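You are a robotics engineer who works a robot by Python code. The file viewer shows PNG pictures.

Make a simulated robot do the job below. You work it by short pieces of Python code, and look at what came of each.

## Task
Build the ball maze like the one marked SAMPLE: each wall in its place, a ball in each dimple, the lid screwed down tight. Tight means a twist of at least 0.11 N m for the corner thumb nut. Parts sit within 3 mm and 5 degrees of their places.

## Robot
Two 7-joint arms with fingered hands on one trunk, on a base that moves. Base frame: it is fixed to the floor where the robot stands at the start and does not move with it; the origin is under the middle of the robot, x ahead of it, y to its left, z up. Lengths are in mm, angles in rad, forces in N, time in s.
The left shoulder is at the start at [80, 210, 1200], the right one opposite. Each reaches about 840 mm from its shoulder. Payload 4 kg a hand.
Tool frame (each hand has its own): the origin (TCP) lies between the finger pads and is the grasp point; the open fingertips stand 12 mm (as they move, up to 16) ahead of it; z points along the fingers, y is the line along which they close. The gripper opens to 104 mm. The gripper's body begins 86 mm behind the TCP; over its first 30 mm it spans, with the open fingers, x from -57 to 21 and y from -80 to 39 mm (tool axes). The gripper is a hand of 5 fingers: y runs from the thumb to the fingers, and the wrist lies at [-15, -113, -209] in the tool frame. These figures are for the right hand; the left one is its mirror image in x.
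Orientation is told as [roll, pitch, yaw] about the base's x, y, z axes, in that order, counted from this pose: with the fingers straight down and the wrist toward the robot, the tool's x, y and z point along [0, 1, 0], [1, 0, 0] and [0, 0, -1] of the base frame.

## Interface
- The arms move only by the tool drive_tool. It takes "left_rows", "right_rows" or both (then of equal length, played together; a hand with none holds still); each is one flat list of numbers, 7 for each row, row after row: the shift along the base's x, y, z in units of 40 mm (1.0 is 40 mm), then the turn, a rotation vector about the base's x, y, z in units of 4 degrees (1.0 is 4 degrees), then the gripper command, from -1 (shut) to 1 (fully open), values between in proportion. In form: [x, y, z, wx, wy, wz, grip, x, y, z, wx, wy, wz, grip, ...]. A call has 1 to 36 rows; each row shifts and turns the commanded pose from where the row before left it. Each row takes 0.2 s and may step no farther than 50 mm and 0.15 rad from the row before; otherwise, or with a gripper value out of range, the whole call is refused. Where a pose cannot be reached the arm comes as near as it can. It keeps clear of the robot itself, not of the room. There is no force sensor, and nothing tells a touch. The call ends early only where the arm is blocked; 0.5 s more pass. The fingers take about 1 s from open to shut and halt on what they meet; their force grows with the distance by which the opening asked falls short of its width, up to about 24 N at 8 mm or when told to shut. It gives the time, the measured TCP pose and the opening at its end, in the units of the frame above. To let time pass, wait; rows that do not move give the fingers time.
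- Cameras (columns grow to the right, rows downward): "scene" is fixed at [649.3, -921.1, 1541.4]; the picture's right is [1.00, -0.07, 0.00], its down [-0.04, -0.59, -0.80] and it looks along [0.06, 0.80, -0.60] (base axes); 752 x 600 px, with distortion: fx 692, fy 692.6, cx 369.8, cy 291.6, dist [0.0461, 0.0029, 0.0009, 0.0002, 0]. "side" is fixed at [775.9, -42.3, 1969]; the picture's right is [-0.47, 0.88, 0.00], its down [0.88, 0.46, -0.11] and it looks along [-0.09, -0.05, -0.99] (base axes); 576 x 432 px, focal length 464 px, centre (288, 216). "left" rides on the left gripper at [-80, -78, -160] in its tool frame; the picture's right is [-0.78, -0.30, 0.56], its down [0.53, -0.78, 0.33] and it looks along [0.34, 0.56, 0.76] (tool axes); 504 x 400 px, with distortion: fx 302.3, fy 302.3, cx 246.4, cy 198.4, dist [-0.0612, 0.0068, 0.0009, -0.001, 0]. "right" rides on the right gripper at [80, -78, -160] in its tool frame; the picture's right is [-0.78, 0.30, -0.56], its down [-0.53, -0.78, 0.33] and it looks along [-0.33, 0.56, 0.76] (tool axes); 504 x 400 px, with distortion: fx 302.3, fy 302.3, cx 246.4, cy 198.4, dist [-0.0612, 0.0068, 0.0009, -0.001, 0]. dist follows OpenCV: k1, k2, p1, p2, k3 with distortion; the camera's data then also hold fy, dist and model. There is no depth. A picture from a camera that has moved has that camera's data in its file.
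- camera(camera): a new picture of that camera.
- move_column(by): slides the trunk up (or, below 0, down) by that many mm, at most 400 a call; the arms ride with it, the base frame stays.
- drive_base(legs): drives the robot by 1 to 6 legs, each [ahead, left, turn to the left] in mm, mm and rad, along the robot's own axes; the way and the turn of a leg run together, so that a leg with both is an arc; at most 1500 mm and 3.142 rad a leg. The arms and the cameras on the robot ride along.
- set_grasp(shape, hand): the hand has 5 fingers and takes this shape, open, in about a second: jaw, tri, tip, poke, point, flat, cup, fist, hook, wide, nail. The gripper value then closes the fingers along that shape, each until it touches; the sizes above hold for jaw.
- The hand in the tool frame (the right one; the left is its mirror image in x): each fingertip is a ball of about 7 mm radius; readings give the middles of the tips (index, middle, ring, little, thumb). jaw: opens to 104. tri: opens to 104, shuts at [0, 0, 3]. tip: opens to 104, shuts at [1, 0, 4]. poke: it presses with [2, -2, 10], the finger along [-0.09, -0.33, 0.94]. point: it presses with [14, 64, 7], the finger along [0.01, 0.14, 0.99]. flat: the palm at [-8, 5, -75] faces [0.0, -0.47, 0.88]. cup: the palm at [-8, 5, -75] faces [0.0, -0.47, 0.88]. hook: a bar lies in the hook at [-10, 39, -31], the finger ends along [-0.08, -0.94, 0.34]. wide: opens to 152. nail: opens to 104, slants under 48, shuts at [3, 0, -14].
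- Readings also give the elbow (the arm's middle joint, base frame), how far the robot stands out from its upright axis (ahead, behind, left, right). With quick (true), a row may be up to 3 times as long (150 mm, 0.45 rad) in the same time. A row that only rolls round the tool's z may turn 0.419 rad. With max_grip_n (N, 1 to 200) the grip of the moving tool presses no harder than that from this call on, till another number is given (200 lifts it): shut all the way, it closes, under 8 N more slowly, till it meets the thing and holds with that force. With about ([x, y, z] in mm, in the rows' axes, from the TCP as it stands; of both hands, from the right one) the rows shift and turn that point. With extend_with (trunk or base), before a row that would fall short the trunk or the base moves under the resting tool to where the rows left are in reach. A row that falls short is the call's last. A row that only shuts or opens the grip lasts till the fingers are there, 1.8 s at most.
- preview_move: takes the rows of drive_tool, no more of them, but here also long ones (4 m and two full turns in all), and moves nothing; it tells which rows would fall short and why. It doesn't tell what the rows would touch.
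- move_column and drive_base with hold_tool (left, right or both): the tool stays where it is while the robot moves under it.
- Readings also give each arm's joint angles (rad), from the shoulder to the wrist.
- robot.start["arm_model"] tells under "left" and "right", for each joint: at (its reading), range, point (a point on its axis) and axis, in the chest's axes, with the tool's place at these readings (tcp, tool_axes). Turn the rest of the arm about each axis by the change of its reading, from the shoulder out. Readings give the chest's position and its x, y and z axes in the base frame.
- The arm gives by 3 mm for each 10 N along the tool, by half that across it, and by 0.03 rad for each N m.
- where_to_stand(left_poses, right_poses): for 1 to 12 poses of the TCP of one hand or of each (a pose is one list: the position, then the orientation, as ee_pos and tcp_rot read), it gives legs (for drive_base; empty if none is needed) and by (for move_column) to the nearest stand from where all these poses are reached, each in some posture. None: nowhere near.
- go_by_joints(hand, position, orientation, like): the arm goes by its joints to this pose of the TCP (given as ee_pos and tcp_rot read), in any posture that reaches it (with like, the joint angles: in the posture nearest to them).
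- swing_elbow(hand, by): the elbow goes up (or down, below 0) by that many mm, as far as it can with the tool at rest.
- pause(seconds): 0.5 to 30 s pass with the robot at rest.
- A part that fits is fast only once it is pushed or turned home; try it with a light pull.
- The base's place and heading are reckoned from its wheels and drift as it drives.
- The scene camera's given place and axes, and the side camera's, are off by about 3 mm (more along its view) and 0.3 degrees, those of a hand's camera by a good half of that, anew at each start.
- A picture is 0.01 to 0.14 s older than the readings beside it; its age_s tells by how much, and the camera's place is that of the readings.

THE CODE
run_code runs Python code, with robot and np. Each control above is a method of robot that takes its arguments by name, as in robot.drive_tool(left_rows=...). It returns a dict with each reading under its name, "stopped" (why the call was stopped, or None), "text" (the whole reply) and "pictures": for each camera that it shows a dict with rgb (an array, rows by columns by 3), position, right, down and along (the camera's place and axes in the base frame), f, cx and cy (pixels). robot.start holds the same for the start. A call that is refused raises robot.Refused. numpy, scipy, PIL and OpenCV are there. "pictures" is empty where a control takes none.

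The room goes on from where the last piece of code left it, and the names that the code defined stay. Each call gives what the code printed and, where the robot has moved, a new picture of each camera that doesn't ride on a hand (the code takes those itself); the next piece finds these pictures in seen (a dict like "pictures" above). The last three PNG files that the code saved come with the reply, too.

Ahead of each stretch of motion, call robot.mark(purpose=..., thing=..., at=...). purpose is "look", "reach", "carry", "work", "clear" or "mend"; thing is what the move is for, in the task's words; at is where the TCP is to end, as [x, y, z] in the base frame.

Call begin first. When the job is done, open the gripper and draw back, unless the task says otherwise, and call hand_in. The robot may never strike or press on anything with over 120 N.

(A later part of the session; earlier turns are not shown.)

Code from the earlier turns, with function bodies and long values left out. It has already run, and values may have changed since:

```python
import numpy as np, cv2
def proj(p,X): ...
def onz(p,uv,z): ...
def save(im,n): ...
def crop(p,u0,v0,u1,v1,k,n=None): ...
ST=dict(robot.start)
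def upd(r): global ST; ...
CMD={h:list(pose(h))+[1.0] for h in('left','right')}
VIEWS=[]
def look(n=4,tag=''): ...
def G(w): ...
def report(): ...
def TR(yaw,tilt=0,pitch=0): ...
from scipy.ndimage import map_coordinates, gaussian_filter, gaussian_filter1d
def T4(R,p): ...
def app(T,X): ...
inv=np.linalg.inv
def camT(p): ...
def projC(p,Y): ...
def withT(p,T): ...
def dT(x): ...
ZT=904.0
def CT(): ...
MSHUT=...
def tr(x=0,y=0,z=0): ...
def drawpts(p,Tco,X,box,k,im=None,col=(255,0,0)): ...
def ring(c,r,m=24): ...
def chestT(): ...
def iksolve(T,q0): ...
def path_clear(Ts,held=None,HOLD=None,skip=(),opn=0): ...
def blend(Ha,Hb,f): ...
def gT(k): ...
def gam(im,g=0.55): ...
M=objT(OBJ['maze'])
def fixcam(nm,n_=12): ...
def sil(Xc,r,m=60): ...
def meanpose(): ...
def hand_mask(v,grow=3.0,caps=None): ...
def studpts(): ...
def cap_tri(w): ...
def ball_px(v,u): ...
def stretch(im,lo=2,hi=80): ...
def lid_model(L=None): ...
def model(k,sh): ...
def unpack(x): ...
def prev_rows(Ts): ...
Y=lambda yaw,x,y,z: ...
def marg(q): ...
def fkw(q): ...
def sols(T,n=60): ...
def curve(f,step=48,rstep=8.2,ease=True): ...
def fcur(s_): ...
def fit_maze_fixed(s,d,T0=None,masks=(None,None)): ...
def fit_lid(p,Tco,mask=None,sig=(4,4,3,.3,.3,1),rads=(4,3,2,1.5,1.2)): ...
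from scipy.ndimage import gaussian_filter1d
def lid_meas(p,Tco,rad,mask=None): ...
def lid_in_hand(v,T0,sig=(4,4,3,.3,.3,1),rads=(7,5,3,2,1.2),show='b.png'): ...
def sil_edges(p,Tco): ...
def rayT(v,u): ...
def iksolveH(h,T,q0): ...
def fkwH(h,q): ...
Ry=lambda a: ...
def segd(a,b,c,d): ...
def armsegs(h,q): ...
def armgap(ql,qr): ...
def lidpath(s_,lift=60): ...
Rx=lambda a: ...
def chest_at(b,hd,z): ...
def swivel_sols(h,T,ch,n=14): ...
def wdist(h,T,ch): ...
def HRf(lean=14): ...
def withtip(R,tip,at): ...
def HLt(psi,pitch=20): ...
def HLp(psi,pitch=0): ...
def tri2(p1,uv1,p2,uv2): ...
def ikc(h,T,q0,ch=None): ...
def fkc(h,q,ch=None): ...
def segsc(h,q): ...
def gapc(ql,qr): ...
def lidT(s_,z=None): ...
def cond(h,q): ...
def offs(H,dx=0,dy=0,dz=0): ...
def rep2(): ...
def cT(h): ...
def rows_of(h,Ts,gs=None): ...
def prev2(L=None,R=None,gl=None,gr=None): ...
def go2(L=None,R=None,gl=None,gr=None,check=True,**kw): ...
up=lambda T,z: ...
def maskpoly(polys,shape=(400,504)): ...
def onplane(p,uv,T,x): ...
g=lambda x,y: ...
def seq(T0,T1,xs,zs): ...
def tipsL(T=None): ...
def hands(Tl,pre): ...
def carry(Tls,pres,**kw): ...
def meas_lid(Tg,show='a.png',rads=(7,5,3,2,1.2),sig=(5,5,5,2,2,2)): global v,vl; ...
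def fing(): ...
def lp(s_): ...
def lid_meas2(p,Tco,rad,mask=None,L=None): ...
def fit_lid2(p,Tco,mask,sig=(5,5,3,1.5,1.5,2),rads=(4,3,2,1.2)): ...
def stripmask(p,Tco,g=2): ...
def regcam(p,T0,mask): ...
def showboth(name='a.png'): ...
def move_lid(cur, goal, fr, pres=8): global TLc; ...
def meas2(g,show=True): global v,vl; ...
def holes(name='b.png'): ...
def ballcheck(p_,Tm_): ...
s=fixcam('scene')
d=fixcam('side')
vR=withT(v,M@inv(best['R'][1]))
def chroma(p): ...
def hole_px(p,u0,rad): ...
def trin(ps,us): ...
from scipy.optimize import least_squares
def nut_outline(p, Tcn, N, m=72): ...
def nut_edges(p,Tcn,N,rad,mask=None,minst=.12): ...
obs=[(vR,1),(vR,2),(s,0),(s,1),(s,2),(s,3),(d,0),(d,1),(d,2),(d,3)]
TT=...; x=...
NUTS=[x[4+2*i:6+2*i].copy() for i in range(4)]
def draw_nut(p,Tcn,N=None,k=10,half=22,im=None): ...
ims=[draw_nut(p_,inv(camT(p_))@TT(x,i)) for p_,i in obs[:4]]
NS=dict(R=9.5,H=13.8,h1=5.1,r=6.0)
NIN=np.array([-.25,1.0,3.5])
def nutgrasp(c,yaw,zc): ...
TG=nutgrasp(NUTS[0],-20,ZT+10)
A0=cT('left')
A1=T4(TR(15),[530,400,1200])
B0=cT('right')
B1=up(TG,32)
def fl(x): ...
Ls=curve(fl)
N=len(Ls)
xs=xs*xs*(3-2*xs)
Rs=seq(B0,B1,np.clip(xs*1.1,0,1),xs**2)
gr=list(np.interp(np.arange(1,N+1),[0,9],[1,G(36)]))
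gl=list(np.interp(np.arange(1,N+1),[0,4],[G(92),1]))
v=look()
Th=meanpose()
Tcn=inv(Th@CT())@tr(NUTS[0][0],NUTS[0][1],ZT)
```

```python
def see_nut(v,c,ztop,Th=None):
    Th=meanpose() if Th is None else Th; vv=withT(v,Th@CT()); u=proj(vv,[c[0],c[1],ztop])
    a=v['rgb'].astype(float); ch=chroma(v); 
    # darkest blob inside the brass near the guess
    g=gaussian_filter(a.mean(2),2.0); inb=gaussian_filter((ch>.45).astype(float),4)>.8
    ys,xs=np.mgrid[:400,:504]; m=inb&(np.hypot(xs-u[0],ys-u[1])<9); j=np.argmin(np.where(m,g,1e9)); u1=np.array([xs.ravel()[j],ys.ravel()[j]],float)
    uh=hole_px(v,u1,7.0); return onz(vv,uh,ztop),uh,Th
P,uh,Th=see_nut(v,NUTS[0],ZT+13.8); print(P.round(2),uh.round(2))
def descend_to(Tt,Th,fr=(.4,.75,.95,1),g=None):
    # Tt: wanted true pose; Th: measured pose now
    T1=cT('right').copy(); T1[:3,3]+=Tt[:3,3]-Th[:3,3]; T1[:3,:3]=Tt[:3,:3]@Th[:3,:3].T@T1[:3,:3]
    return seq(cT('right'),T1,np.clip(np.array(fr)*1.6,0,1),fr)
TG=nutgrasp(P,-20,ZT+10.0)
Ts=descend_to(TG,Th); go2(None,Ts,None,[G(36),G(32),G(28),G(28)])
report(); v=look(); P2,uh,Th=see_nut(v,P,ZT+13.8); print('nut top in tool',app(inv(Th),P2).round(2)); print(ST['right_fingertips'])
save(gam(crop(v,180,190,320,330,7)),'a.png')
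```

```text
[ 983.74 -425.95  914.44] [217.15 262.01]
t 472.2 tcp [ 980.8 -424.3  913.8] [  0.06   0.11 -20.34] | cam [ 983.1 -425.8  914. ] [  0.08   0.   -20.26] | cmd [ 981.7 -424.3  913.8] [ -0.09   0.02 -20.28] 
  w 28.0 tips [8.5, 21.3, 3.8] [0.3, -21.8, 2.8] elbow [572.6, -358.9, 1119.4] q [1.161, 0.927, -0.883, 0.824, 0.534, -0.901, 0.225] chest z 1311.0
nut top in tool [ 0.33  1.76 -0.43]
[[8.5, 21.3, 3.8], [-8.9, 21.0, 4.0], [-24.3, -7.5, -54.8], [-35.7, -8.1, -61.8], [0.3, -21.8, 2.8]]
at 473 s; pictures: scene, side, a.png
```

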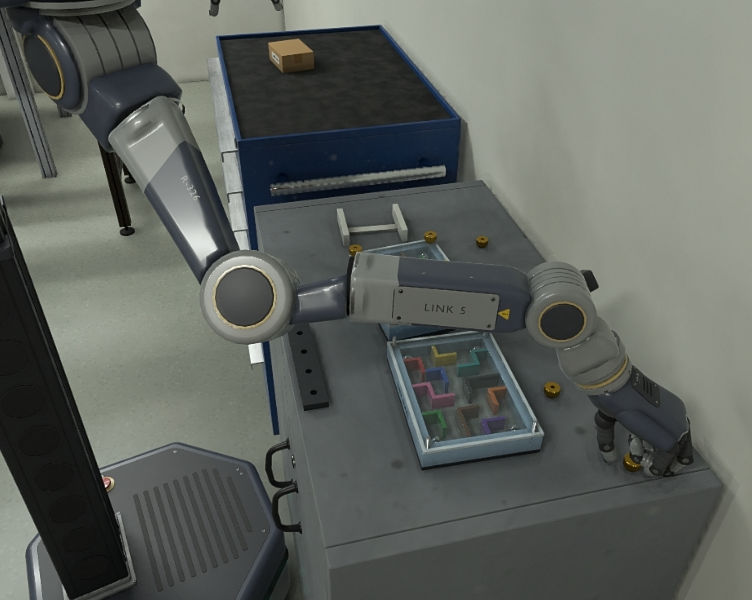

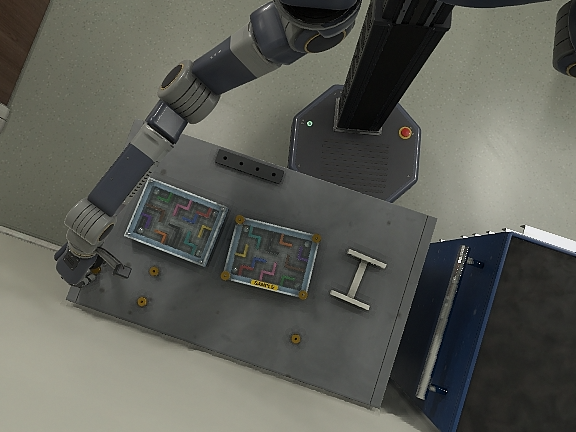

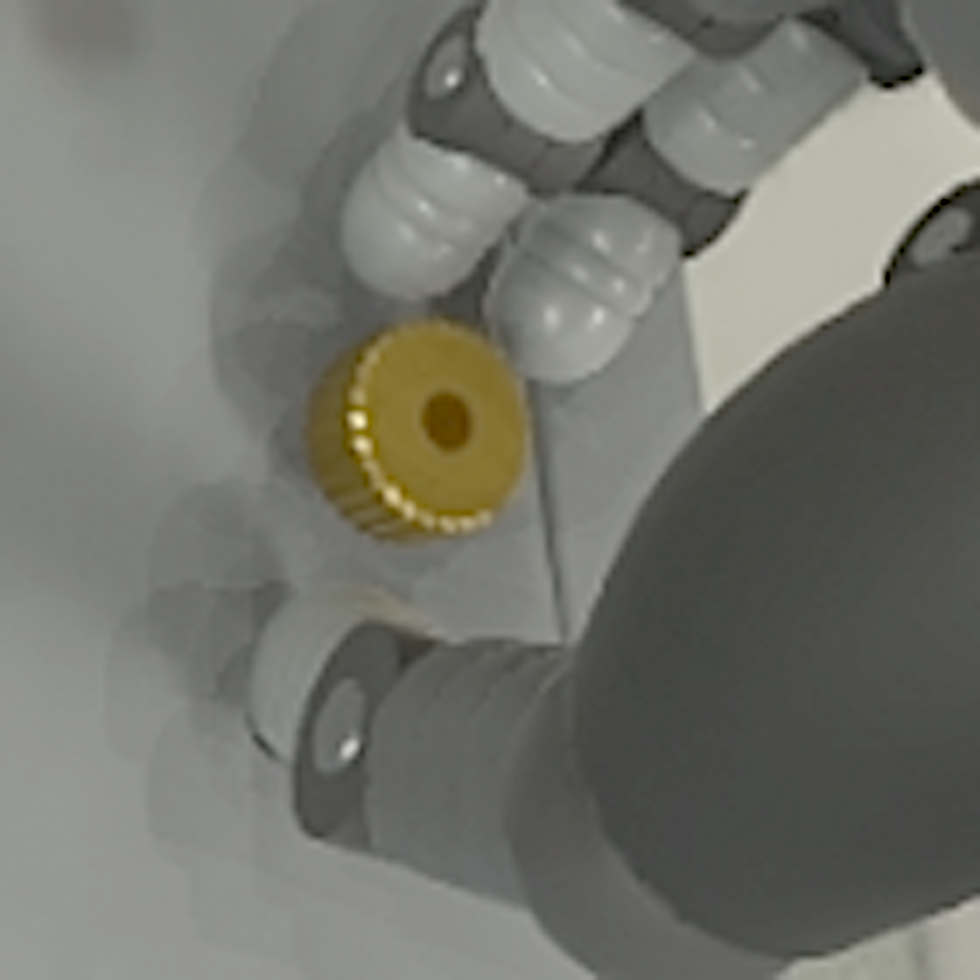

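```python
go2(None,[cT('right')],None,[-1],check=False,max_grip_n=10)
print(ST['right_grip_width'],ST['right_fingertips'])
v0=look(); P2,uh0,Th=see_nut(v0,P,ZT+13.8); print('nut top in tool',app(inv(Th),P2).round(2),uh0.round(2))
STUD={k:app(M,[sx*87.6,sy*63.6,0]) for k,sx,sy in(('FR',1,1),('NR',1,-1),('FL',-1,1),('NL',-1,-1))}
robot.mark(purpose='carry',thing='corner thumb nut',at=[float(x) for x in STUD['FR']+[0,0,58]])
T=cT('right'); go2(None,[up(T,z) for z in (4,12,24)])
print(ST['right_grip_width'],ST['right_fingertips'])
v=look(); print(hole_px(v,uh0,7).round(2))
save(gam(np.hstack([crop(v0,200,205,290,295,10),crop(v,200,205,290,295,10)])),'a.png')
```

```text
13.1 [[9.1, 11.1, 3.3], [-9.1, 15.3, 4.5], [-24.0, -8.2, -59.8], [-34.7, -8.7, -66.2], [-0.3, -14.5, 2.1]]
nut top in tool [-1.35  0.04 -0.34] [244.62 253.34]
13.0 [[9.1, 11.1, 3.3], [-8.7, 13.6, 3.6], [-24.7, -4.0, -66.6], [-36.5, -4.8, -70.8], [1.7, -14.0, 3.3]]
[244.07 253.38]
at 479 s; pictures: scene, side, a.png
```

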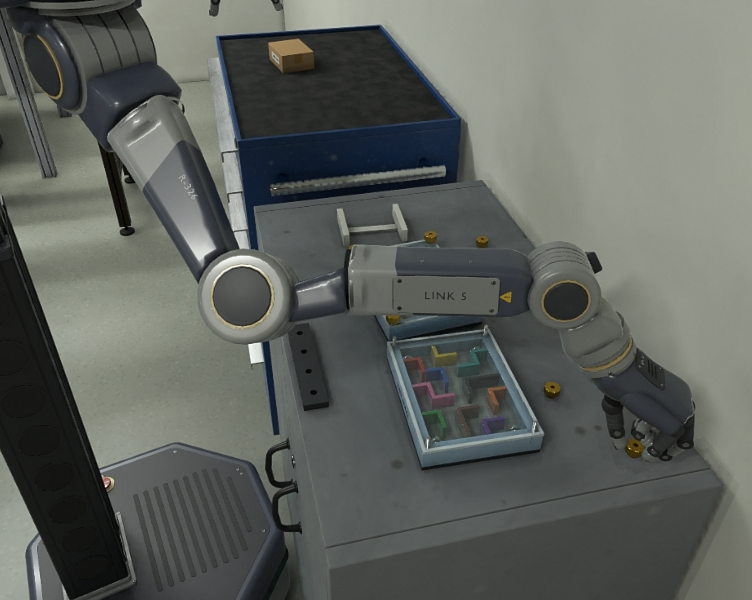

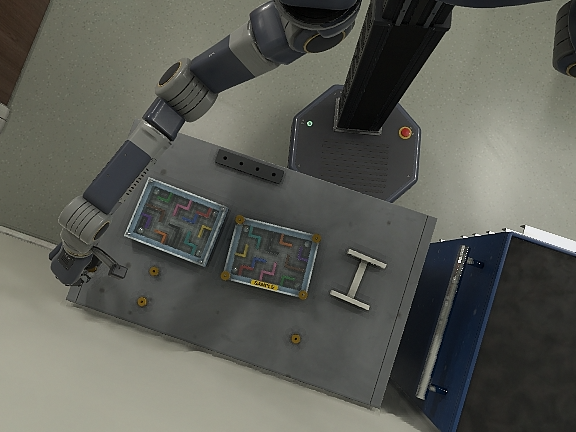

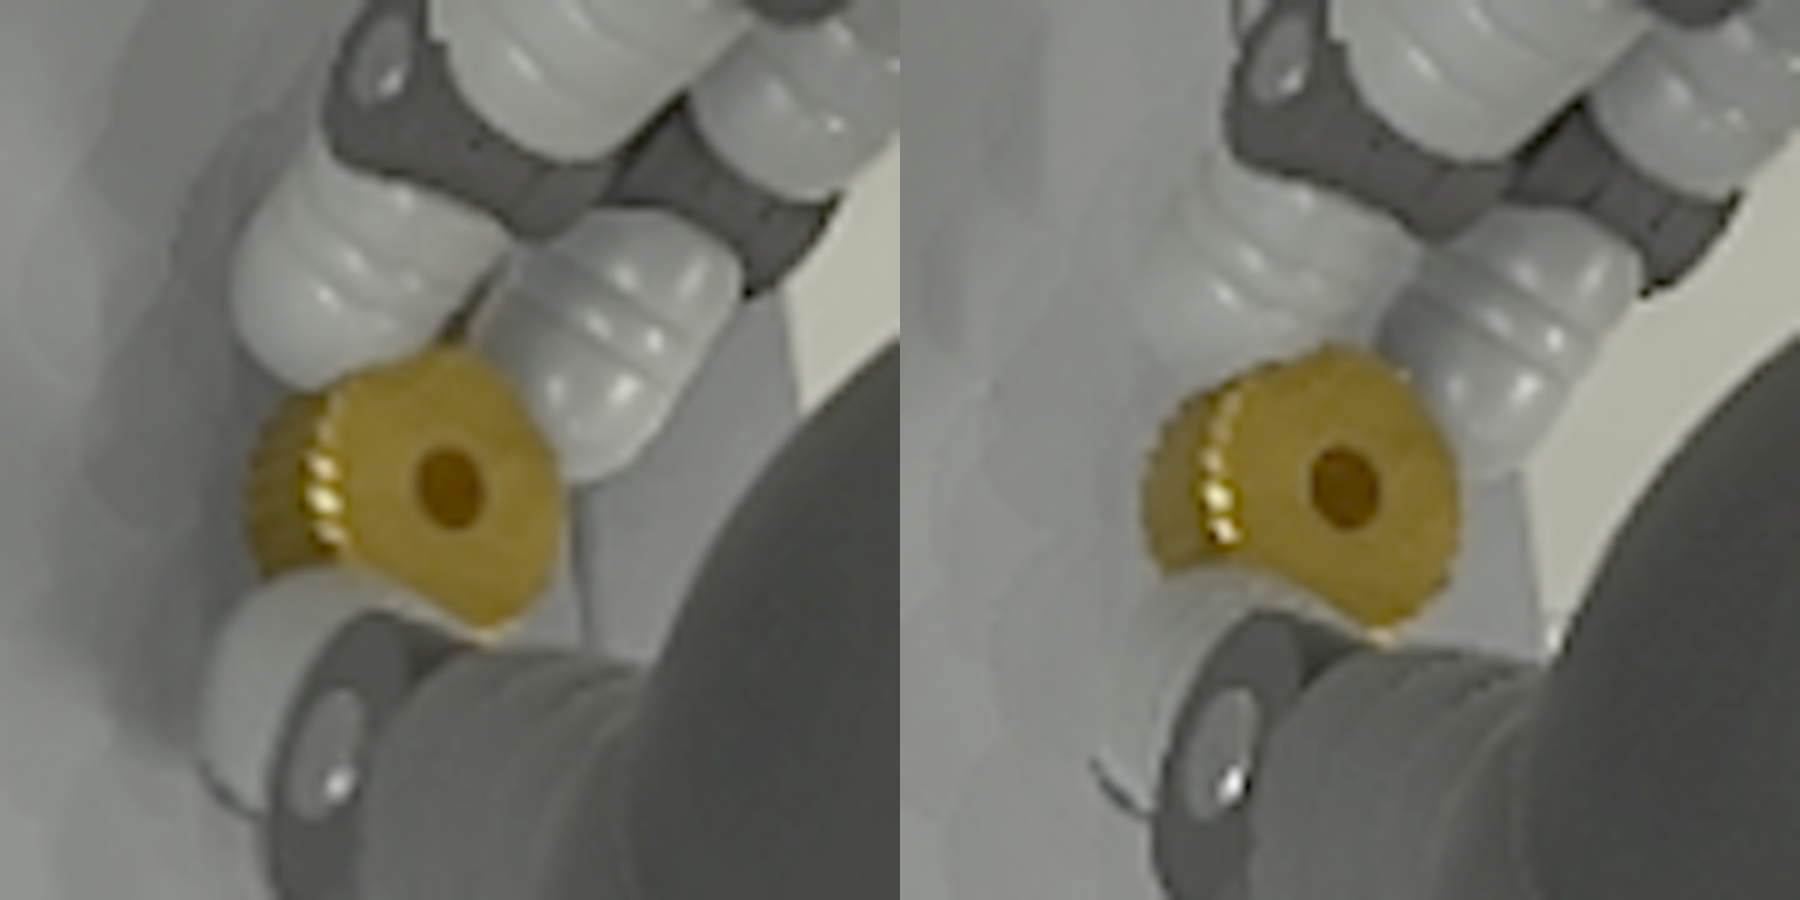

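```python
def fingermask(v,tips,grow=.8):
    m=np.zeros((400,504),np.uint8); Tc=inv(CT()); ti,tt_=np.array(tips[0]),np.array(tips[4])
    for a_,b_,r_ in((ti,ti+[1,9,-17],7.2),(tt_,tt_+[0,-11,-23],8.6),(tt_+[0,-11,-23],tt_+[0,-22,-55],11)):
        for X in np.linspace(a_,b_,8): cv2.fillConvexPoly(m,projC(v,sil(app(Tc,X),r_+grow)).round().astype(np.int32),1)
    return m>0
FLIP=T4(Rx(180),[0,0,0])
def fit_nut(v,Tn0,mask,sig=(2,2,1,4,4),extra=None):
    # Tn0: nut(bottom centre, z up) in the tool frame
    Tc=inv(CT()); x=np.zeros(5); TT=lambda y:Tn0@tr(0,0,9.5)@dT(np.r_[y,0])@tr(0,0,-9.5)
    uh=hole_px(v,projC(v,app(Tc@Tn0,[0,0,NS['H']])),7.5)
    for rad in(3,2,1.2):
        e,w=nut_edges(v,Tc@TT(x),NS,rad,mask)
        ex=None if extra is None else nut_edges(extra[0],extra[1]@TT(x)@tr(*extra[2]),NS,rad*.7)
        def f(y):
            u,nr,_=nut_outline(v,Tc@TT(y),NS); out=[((u-e)*nr).sum(1)*w,(projC(v,app(Tc@TT(y),[0,0,NS['H']]))-uh)*4,y/np.array(sig)*.6]
            return np.concatenate(out)
        r=least_squares(f,x,loss='soft_l1',f_scale=.4); x=r.x
    return TT(x),x,(w>0).sum(),np.abs(r.fun[:72][w>0]).mean()
def nutdesc(Tn): return 'top',app(Tn,[0,0,NS['H']]).round(2),'bottom',Tn[:3,3].round(2),'tilt',np.degrees(-Tn[:2,2]).round(1)
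vpre=VIEWS[-3]
for vv_,top in((vpre,(.33,1.76,-.43)),(v0,(-1.35,0,-.35)),(v,(-1,0,-.35))):
    Tn0=tr(*top)@FLIP@tr(0,0,-NS['H']); Tn,x_,nn,mad=fit_nut(vv_,Tn0,fingermask(vv_,vv_['tips']),sig=(2,2,.4,5,5)); print(nutdesc(Tn),nn,round(mad,2))
s=fixcam('scene'); Th=meanpose()
save(gam(np.hstack([draw_nut(vpre,inv(CT())@tr(.33,1.76,-.43)@FLIP@tr(0,0,-NS['H']),k=12,half=25),draw_nut(v,inv(CT())@Tn,k=12,half=25),draw_nut(s,inv(camT(s))@Th@Tn,k=20,half=15)])),'a.png')
```

```text
('top', array([ 0.62,  1.45, -0.98]), 'bottom', array([ 0.76,  1.18, 12.82]), 'tilt', array([ 0.6, -1.1])) 72 0.14
('top', array([-1.26, -0.03, -0.47]), 'bottom', array([-0.61, -0.8 , 13.29]), 'tilt', array([ 2.7, -3.2])) 33 0.22
('top', array([-0.89, -0.23, -0.49]), 'bottom', array([-0.72, -0.58, 13.31]), 'tilt', array([ 0.7, -1.5])) 31 0.2
at 484 s; pictures: a.png
```

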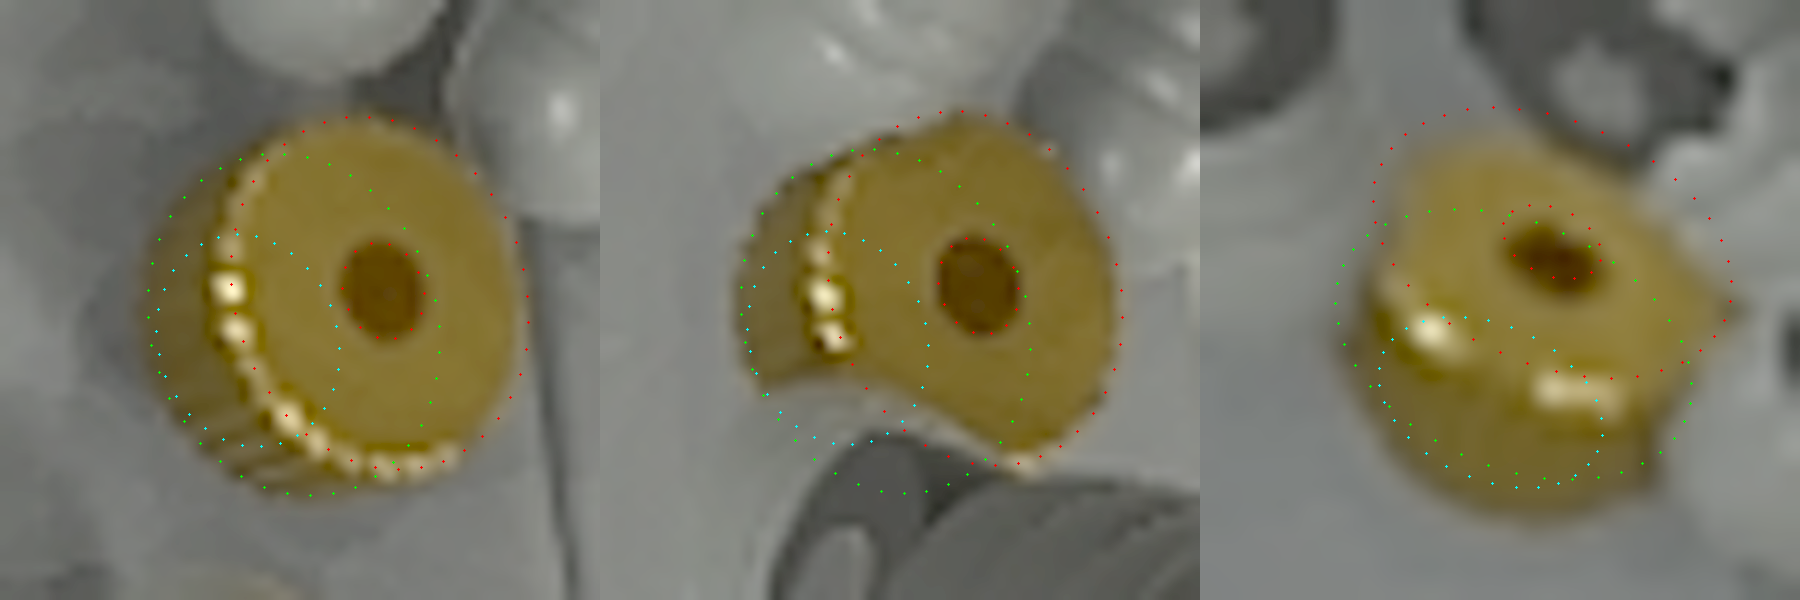

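```python
TN=tr(-.85,-.25,-.45)@FLIP@tr(0,0,-NS['H'])
def at_stud(c,yaw,zb,TN_=None):
    TN_=TN if TN_ is None else TN_; R=TR(yaw); return T4(R,np.array([c[0],c[1],ZT+zb])-R@TN_[:3,3])
T0=cT('right')
for k in ('FR','NR','FL','NL'):
    for y0,y1 in((70,-130),):
        T1=at_stud(STUD[k],y0,50); Ts=[blend(up(T0,40),up(T1,10),x) for x in(.25,.5,.75,1)]+[T1]+[at_stud(STUD[k],y,45) for y in np.arange(y0-20,y1-1,-20)]+[at_stud(STUD[k],y,45) for y in np.arange(y1+20,y0+1,20)]
        print(k,y0,y1,prev2(None,Ts).split('\n')[0][:300])
    q=np.array(ST['right_joint angles'])
    for x in np.linspace(0,1,10): q,ok=iksolve(blend(T0,at_stud(STUD[k],70,45),x),q)
    for y in np.arange(70,-131,-10):
        q,ok=iksolve(at_stud(STUD[k],y,45),q)
        if y%40==30: print('   ',y,ok,q.round(2),fkw(q)[1][3].round(),round(cond('right',q),2))
```

```text
FR 70 -130 every row is in reach
    70 True [ 1.26  1.1  -0.87  0.63  1.39 -1.58 -1.64] [ 570. -396. 1163.] 0.29
    30 True [ 1.48  0.86 -0.91  1.14  1.12 -1.28 -0.85] [ 500. -388. 1106.] 0.42
    -10 True [ 1.51  0.69 -0.95  1.43  0.55 -1.19  0.04] [ 479. -358. 1073.] 0.46
    -50 True [ 1.29  0.67 -0.9   1.44  0.03 -1.44  0.87] [ 510. -334. 1068.] 0.51
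    -90 True [ 0.99  0.8  -0.76  1.16 -0.13 -1.79  1.52] [ 574. -314. 1091.] 0.49
    -130 True [ 0.76  1.02 -0.53  0.66 -0.11 -1.97  2.08] [ 639. -286. 1139.] 0.32
NR 70 -130 every row is in reach
    70 True [ 1.71  0.87 -1.    1.18  1.36 -1.73 -1.55] [ 451. -406. 1111.] 0.45
    30 True [ 1.84  0.58 -0.84  1.53  1.   -1.56 -0.97] [ 417. -338. 1052.] 0.5
    -10 True [ 1.81  0.31 -0.79  1.81  0.47 -1.41 -0.35] [ 411. -265. 1021.] 0.46
    -50 True [ 1.62  0.24 -0.83  1.87 -0.12 -1.46  0.48] [ 420. -246. 1017.] 0.39
    -90 True [ 1.31  0.42 -0.78  1.69 -0.36 -1.86  1.27] [ 468. -282. 1032.] 0.46
    -130 True [ 0.39  0.59  0.45  1.37 -0.95 -1.97  1.54] [ 567. -179. 1052.] 0.54
FL 70 -130 every row is in reach
    70 True [ 1.27  0.85 -1.04  1.25  1.3  -1.45 -1.13] [ 540. -366. 1106.] 0.44
    30 True [ 1.41  0.64 -1.09  1.58  0.82 -1.26 -0.37] [ 489. -343. 1066.] 0.46
    -10 True [ 1.28  0.5  -1.08  1.73  0.18 -1.36  0.46] [ 485. -303. 1044.] 0.42
    -50 True [ 0.94  0.57 -0.96  1.6  -0.15 -1.72  1.21] [ 534. -280. 1052.] 0.46
    -90 True [ 0.31  0.62 -0.19  1.27 -0.57 -1.98  1.58] [ 574. -178. 1056.] 0.53
    -130 True [-0.05  0.96  0.75  0.86 -1.17 -1.98  2.  ] [ 625.  -75. 1127.] 0.38
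NL 70 -130 every row is in reach
    70 True [ 1.77  0.59 -1.22  1.72  1.19 -1.64 -1.12] [ 426. -346. 1057.] 0.45
    30 True [ 1.84  0.1  -1.04  2.    0.59 -1.61 -0.77] [ 400. -208. 1012.] 0.29
    -10 True [ 1.81 -0.27 -1.08  2.15 -0.08 -1.38 -0.28] [ 385.  -99. 1025.] 0.22
    -50 True [ 1.84 -0.21 -1.47  2.06 -0.67 -1.54  0.68] [ 388. -124. 1018.] 0.12
    -90 False [ 1.84 -0.48 -1.4   1.88 -1.29 -1.66  0.99] [ 379.  -47. 1047.] 0.29
    -130 False [ 1.84 -0.5  -1.32  1.72 -1.43 -1.69  1.32] [ 379.  -40. 1051.] 0.32
at 487 s; pictures: scene, side
```

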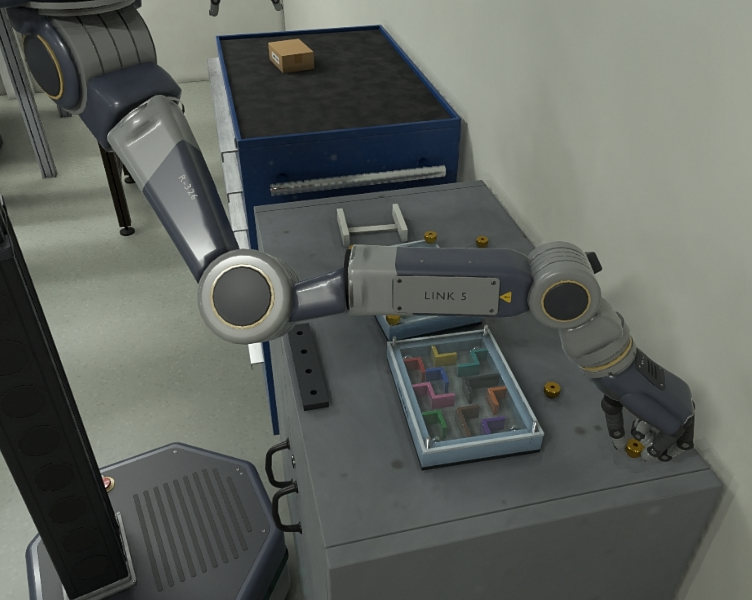

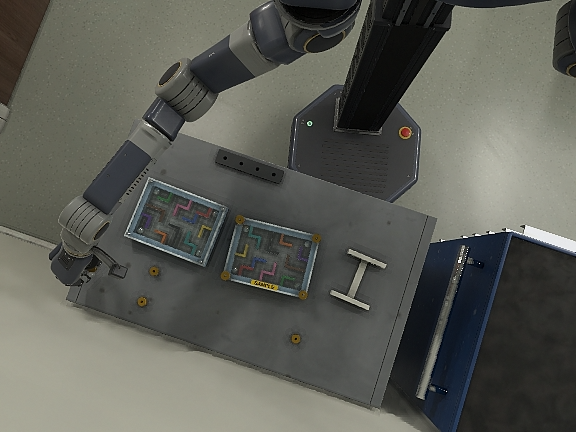

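```python
def arc(T0,T1,zc,step=40):
    def f(x):
        e=x*x*(3-2*x); T=blend(T0,T1,np.clip((e-.02)/.96,0,1)); 
        z0,z1=T0[2,3],T1[2,3]; T[2,3]=z0+(zc-z0)*(1-(1-min(1,x/.45))**2) if x<.6 else zc+(z1-zc)*((x-.6)/.4)**2
        return T
    return curve(f,step=step,rstep=8.0)
T1=at_stud(STUD['FR'],35,56.5); Ts=arc(cT('right'),T1,ZT+82)
CAP2=cap_tri(16); print(len(Ts),path_clear(Ts,skip=('nut0',)))
go2(None,Ts); report()
v=look(); Th=meanpose()
LIDM=dT(np.array([.5,-.33,34.1,0,0,.18]))
def trimask(v,w=14):
    return hand_mask(v,3.0,cap_tri(w)[:15])|MSHUT
def regM(v,Th,w=14):
    T0=inv(Th@CT())@M; mk=trimask(v,w)|stripmask(v,T0@LIDM,3); return regcam(v,T0,mk)
Tm=regM(v,Th); TtM=inv(Tm)@inv(CT())
Tn,x_,nn,mad=fit_nut(v,TN,fingermask(v,v['tips']),sig=(2,2,.1,5,5)); print(nutdesc(Tn))
print('nut bottom in maze',app(TtM,Tn[:3,3]).round(2))
box=(60,120,330,380); im=drawpts(v,Tm,studpts(),box,4); save(gam(im),'a.png')
```

```text
8 [(15.8, 7, 'thumbtip', 'stud'), (29.2, 7, 'idxtip', 'rim'), (42.5, 7, 'thumbtip', 'purple'), (51.3, 0, 'idxtip', 'table')]
t 490.9 tcp [ 876.9 -390.2  973. ] [-0.11 -0.34 35.12] | cam [ 877.9 -391.5  972.5] [-0.16 -0.31 35.11] | cmd [ 876.4 -390.6  970.5] [ 0.  0. 35.] 
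  w 14.2 tips [9.1, 11.1, 3.3] [0.5, -14.3, 1.3] elbow [506.5, -394.9, 1112.8] q [1.477, 0.906, -0.899, 1.122, 1.189, -1.339, -0.929] chest z 1311.0
 reg [np.float64(4.16), np.float64(4.16), np.float64(4.16), np.float64(3.86), np.float64(3.37), np.float64(3.36)] [ 0.17 -0.29 -0.08  0.46  0.11  0.09]
('top', array([-1.99, -0.86, -0.46]), 'bottom', array([-1.39, -0.84, 13.33]), 'tilt', array([2.5, 0.1]))
nut bottom in maze [88.56 64.9  58.52]
at 492 s; pictures: scene, side, a.png
```

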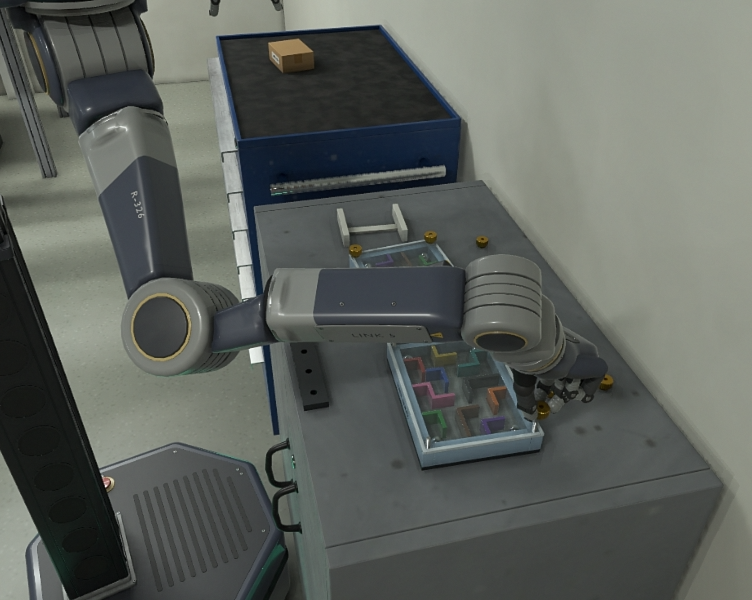

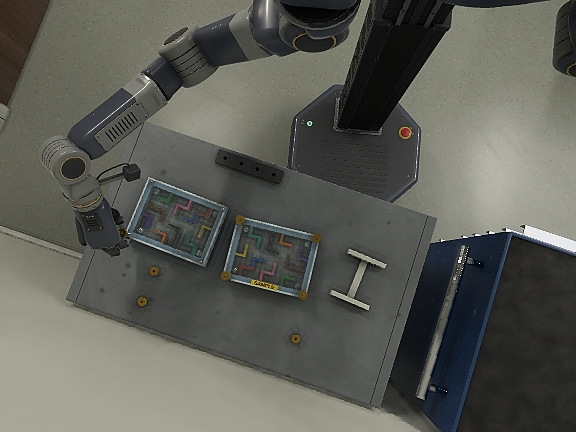

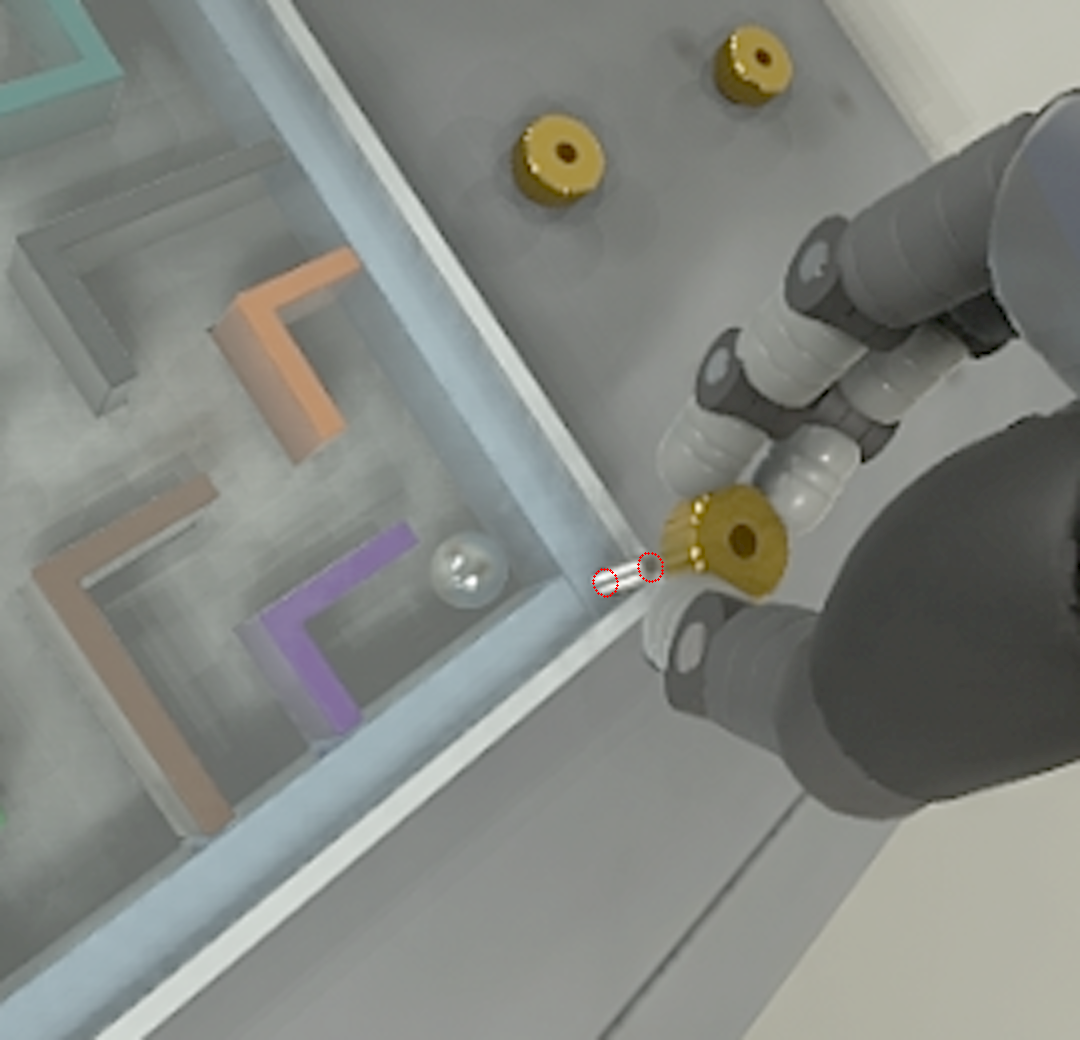

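```python
print(ST['right_fingertips'])
v2=look(); s=fixcam('scene')
for vv_ in (v,v2):
    Tn,x_,nn,mad=fit_nut(vv_,Tn,fingermask(vv_,vv_['tips']),sig=(2,2,.1,5,5)); print(nutdesc(Tn),nn,round(mad,2),hole_px(vv_,(245,254.5),7).round(2))
a=draw_nut(v2,inv(CT())@Tn,k=12,half=32); 
c=projC(v2,app(inv(CT())@Tn,[0,0,7.])); box=(int(c[0]-32),int(c[1]-32),int(c[0]-32)+64,int(c[1]-32)+64)
a=drawpts(v2,Tm,np.vstack([ring([87.6,63.6,46.5],1.7),ring([87.6,63.6,45.5],2.5),ring([87.6,63.6,29.5],2.5)]),box,12,a,(0,0,255))
b=draw_nut(s,inv(camT(s))@M@TtM@Tn,k=16,half=24)
save(gam(np.hstack([a,b])),'a.png')
```

```text
[[9.1, 11.1, 3.3], [-8.7, 13.6, 3.6], [-24.7, -4.0, -66.6], [-36.5, -4.8, -70.8], [0.5, -14.3, 1.3]]
('top', array([-2.  , -0.86, -0.47]), 'bottom', array([-1.38, -0.85, 13.32]), 'tilt', array([2.6, 0. ])) 33 0.21 [245.19 255.02]
('top', array([-1.59, -0.61, -0.49]), 'bottom', array([-0.77, -1.17, 13.27]), 'tilt', array([ 3.4, -2.3])) 33 0.26 [244.79 254.41]
at 496 s; pictures: a.png
```

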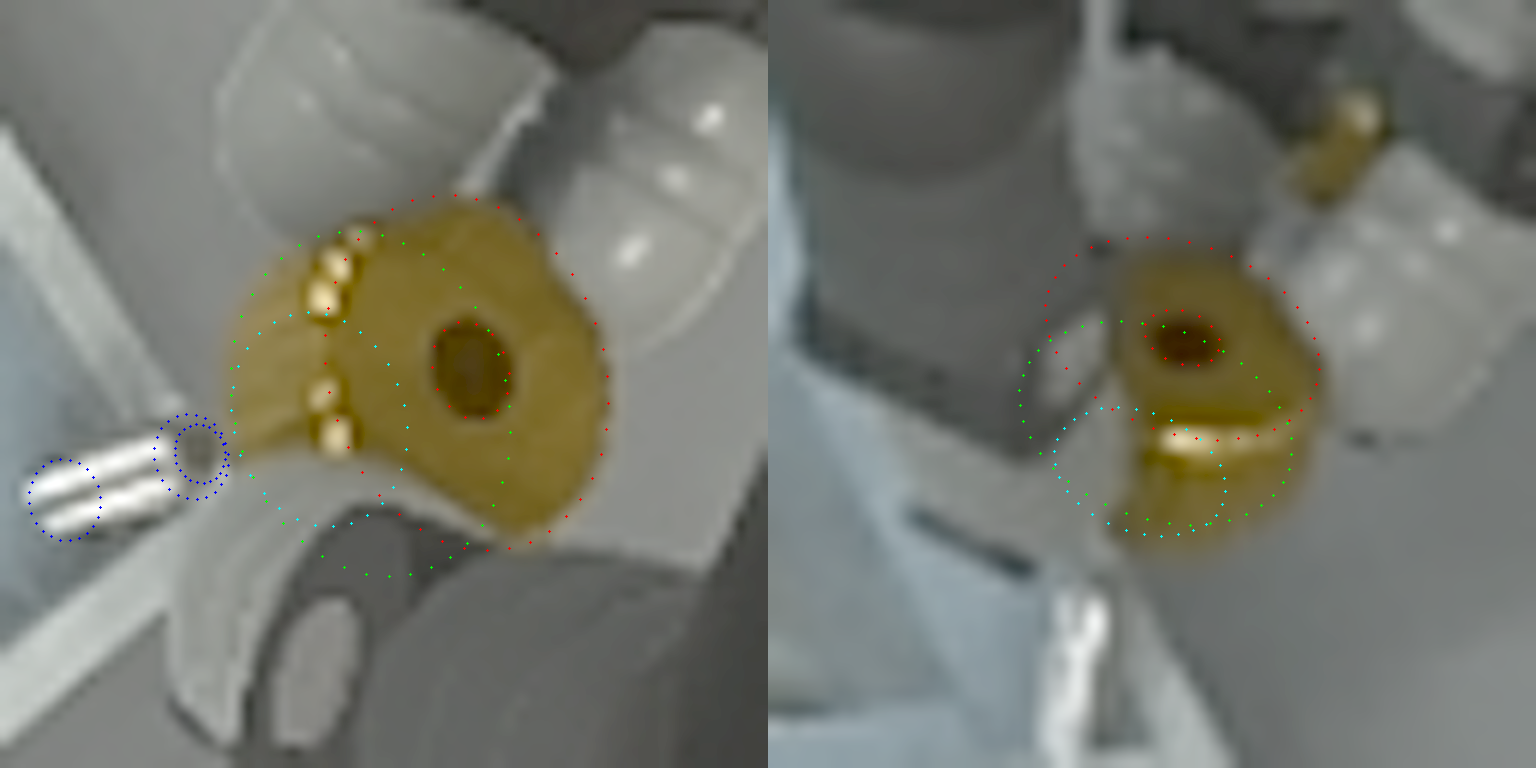

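```python
TN=tr(-1.1,-.9,13.3)@FLIP
SXY={'FR':(87.6,63.6),'NR':(87.6,-63.6),'FL':(-87.6,63.6),'NL':(-87.6,-63.6)}
def nut_state(k,show='a.png',w=14,fit=True):
    global v,Th,Tm,TtM,Tn
    v=look(); Th=meanpose(); Tm=regM(v,Th,w); TtM=inv(Tm)@inv(CT())
    if fit:
        Tn,x_,nn,mad=fit_nut(v,TN,fingermask(v,v['tips']),sig=(2,2,.1,5,5)); print(nutdesc(Tn),nn,round(mad,2))
    b=app(TtM,TN[:3,3]); print('held-model bottom rel stud',(b-[*SXY[k],0]).round(2),'fitted',(app(TtM,Tn[:3,3])-[*SXY[k],0]).round(2),'w',ST['right_grip_width'],[ST['right_fingertips'][i] for i in(0,1,4)])
    if show:
        s=fixcam('scene',6); c=proj(s,app(M,[*SXY[k],48])); u0,v0=int(c[0]-30),int(c[1]-30)
        save(gam(np.hstack([crop(v,195,205,295,305,9),crop(s,u0,v0,u0+60,v0+60,15)])),show)
    return b
def shift_rows(dM,fr):
    T1=cT('right').copy(); T1[:3,3]+=M[:3,:3]@np.array(dM,float); return seq(cT('right'),T1,np.clip(np.array(fr)*1.7,0,1),fr)
b=app(TtM,TN[:3,3]); print(b)
go2(None,shift_rows(np.array([*SXY['FR'],48.2])-b,(.35,.75,1))); report()
b=nut_state('FR')
```

```text
[88.33007254 64.71085764 58.55129783]
t 498.6 tcp [ 875.6 -391.   961.5] [ 0.   -0.17 35.01] | cam [ 875.8 -391.4  961.1] [ 0.03 -0.26 35.06] | cmd [ 875.2 -390.   960.1] [ 0.  0. 35.] 
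  w 14.1 tips [9.1, 11.1, 3.3] [-0.2, -15.0, 3.0] elbow [504.1, -389.9, 1112.7] q [1.477, 0.887, -0.902, 1.11, 1.18, -1.321, -0.944] chest z 1311.0
 reg [np.float64(4.14), np.float64(4.14), np.float64(4.14), np.float64(4.14), np.float64(3.08), np.float64(2.84)] [ 0.67 -0.93  0.18  0.42  0.18  0.14]
('top', array([-1.62, -0.91, -0.51]), 'bottom', array([-1.6 , -0.97, 13.29]), 'tilt', array([ 0.1, -0.2])) 36 0.26
held-model bottom rel stud [ 0.3  -0.11 47.05] fitted [ 0.77  0.06 47.07] w 14.1 [[9.1, 11.1, 3.3], [-8.7, 13.6, 3.6], [-0.2, -15.0, 3.0]]
at 502 s; pictures: scene, side, a.png
```

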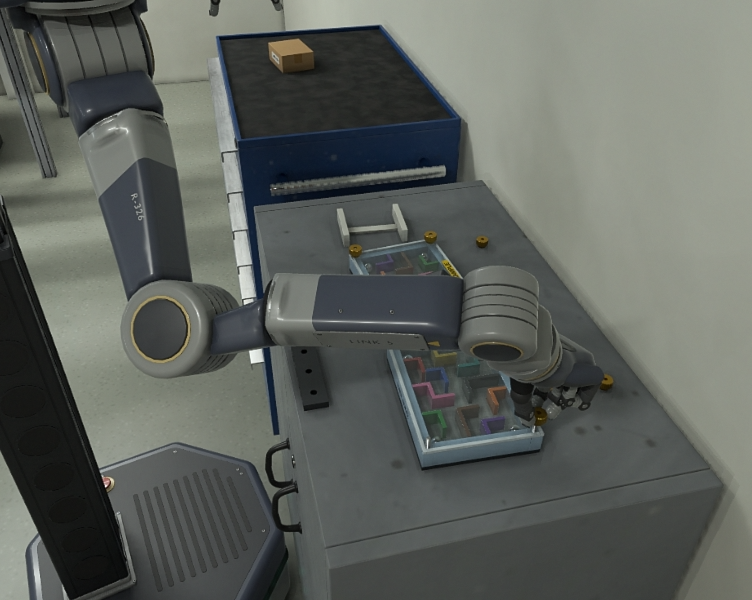

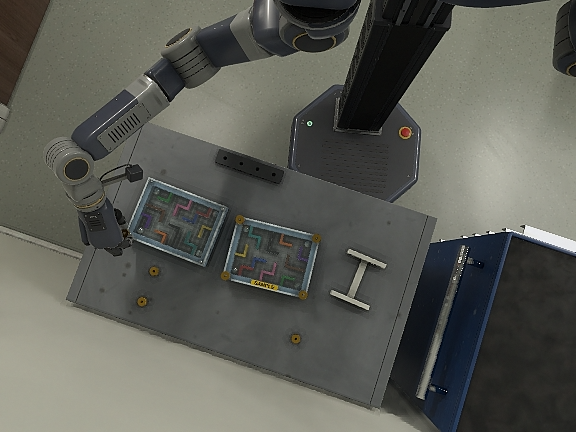

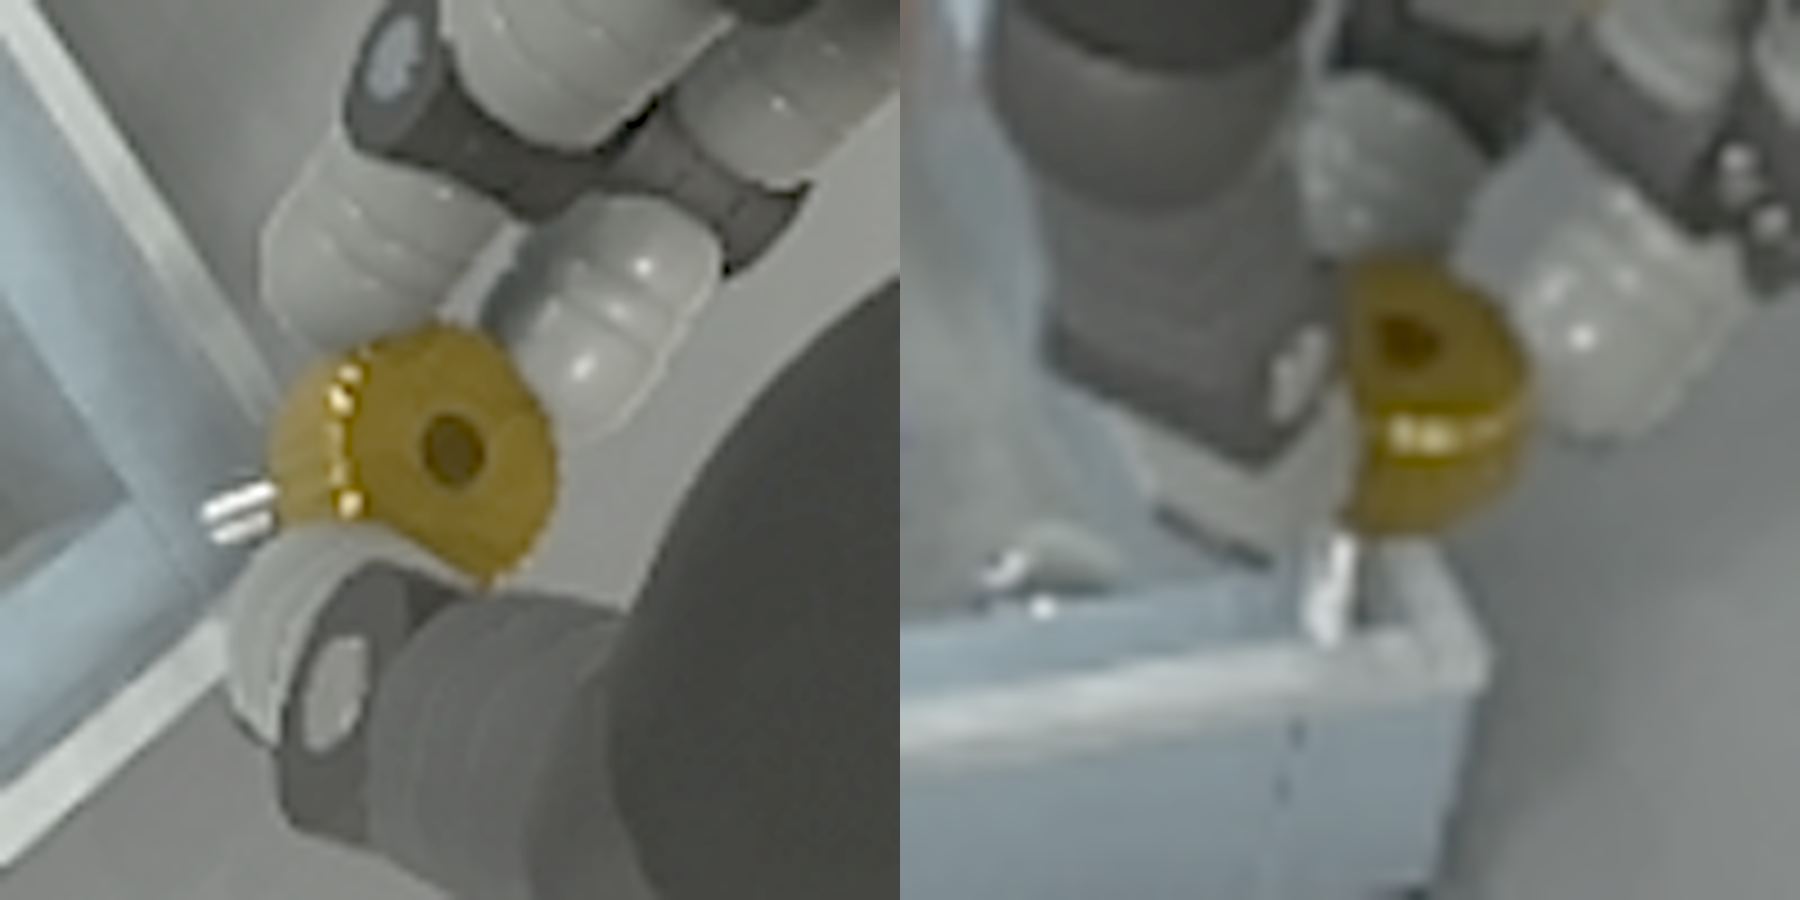

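```python
go2(None,shift_rows([-.5,0,-4],(.3,.65,1))); report()
b=nut_state('FR')
```

```text
t 505.0 tcp [ 874.3 -391.5  958.7] [ 0.   -0.17 35.01] | cam [ 876.1 -390.4  956.8] [ 0.07 -0.3  34.99] | cmd [ 875.2 -389.5  956.1] [ 0.  0. 35.] 
  w 13.6 tips [9.1, 11.1, 3.3] [-0.5, -14.0, 2.2] elbow [502.8, -388.5, 1110.5] q [1.477, 0.878, -0.902, 1.105, 1.176, -1.314, -0.951] chest z 1311.0
 reg [np.float64(4.23), np.float64(4.23), np.float64(4.23), np.float64(4.23), np.float64(3.16), np.float64(2.92)] [ 0.66 -1.26  1.03  0.38  0.24  0.1 ]
('top', array([-1.55, -0.32, -0.5 ]), 'bottom', array([-0.61, -1.04, 13.25]), 'tilt', array([ 3.9, -3. ])) 32 0.28
held-model bottom rel stud [-0.07 -0.29 42.77] fitted [-0.44 -0.65 42.82] w 13.6 [[9.1, 11.1, 3.3], [-9.5, 13.6, 4.3], [-0.5, -14.0, 2.2]]
at 508 s; pictures: scene, side, a.png
```

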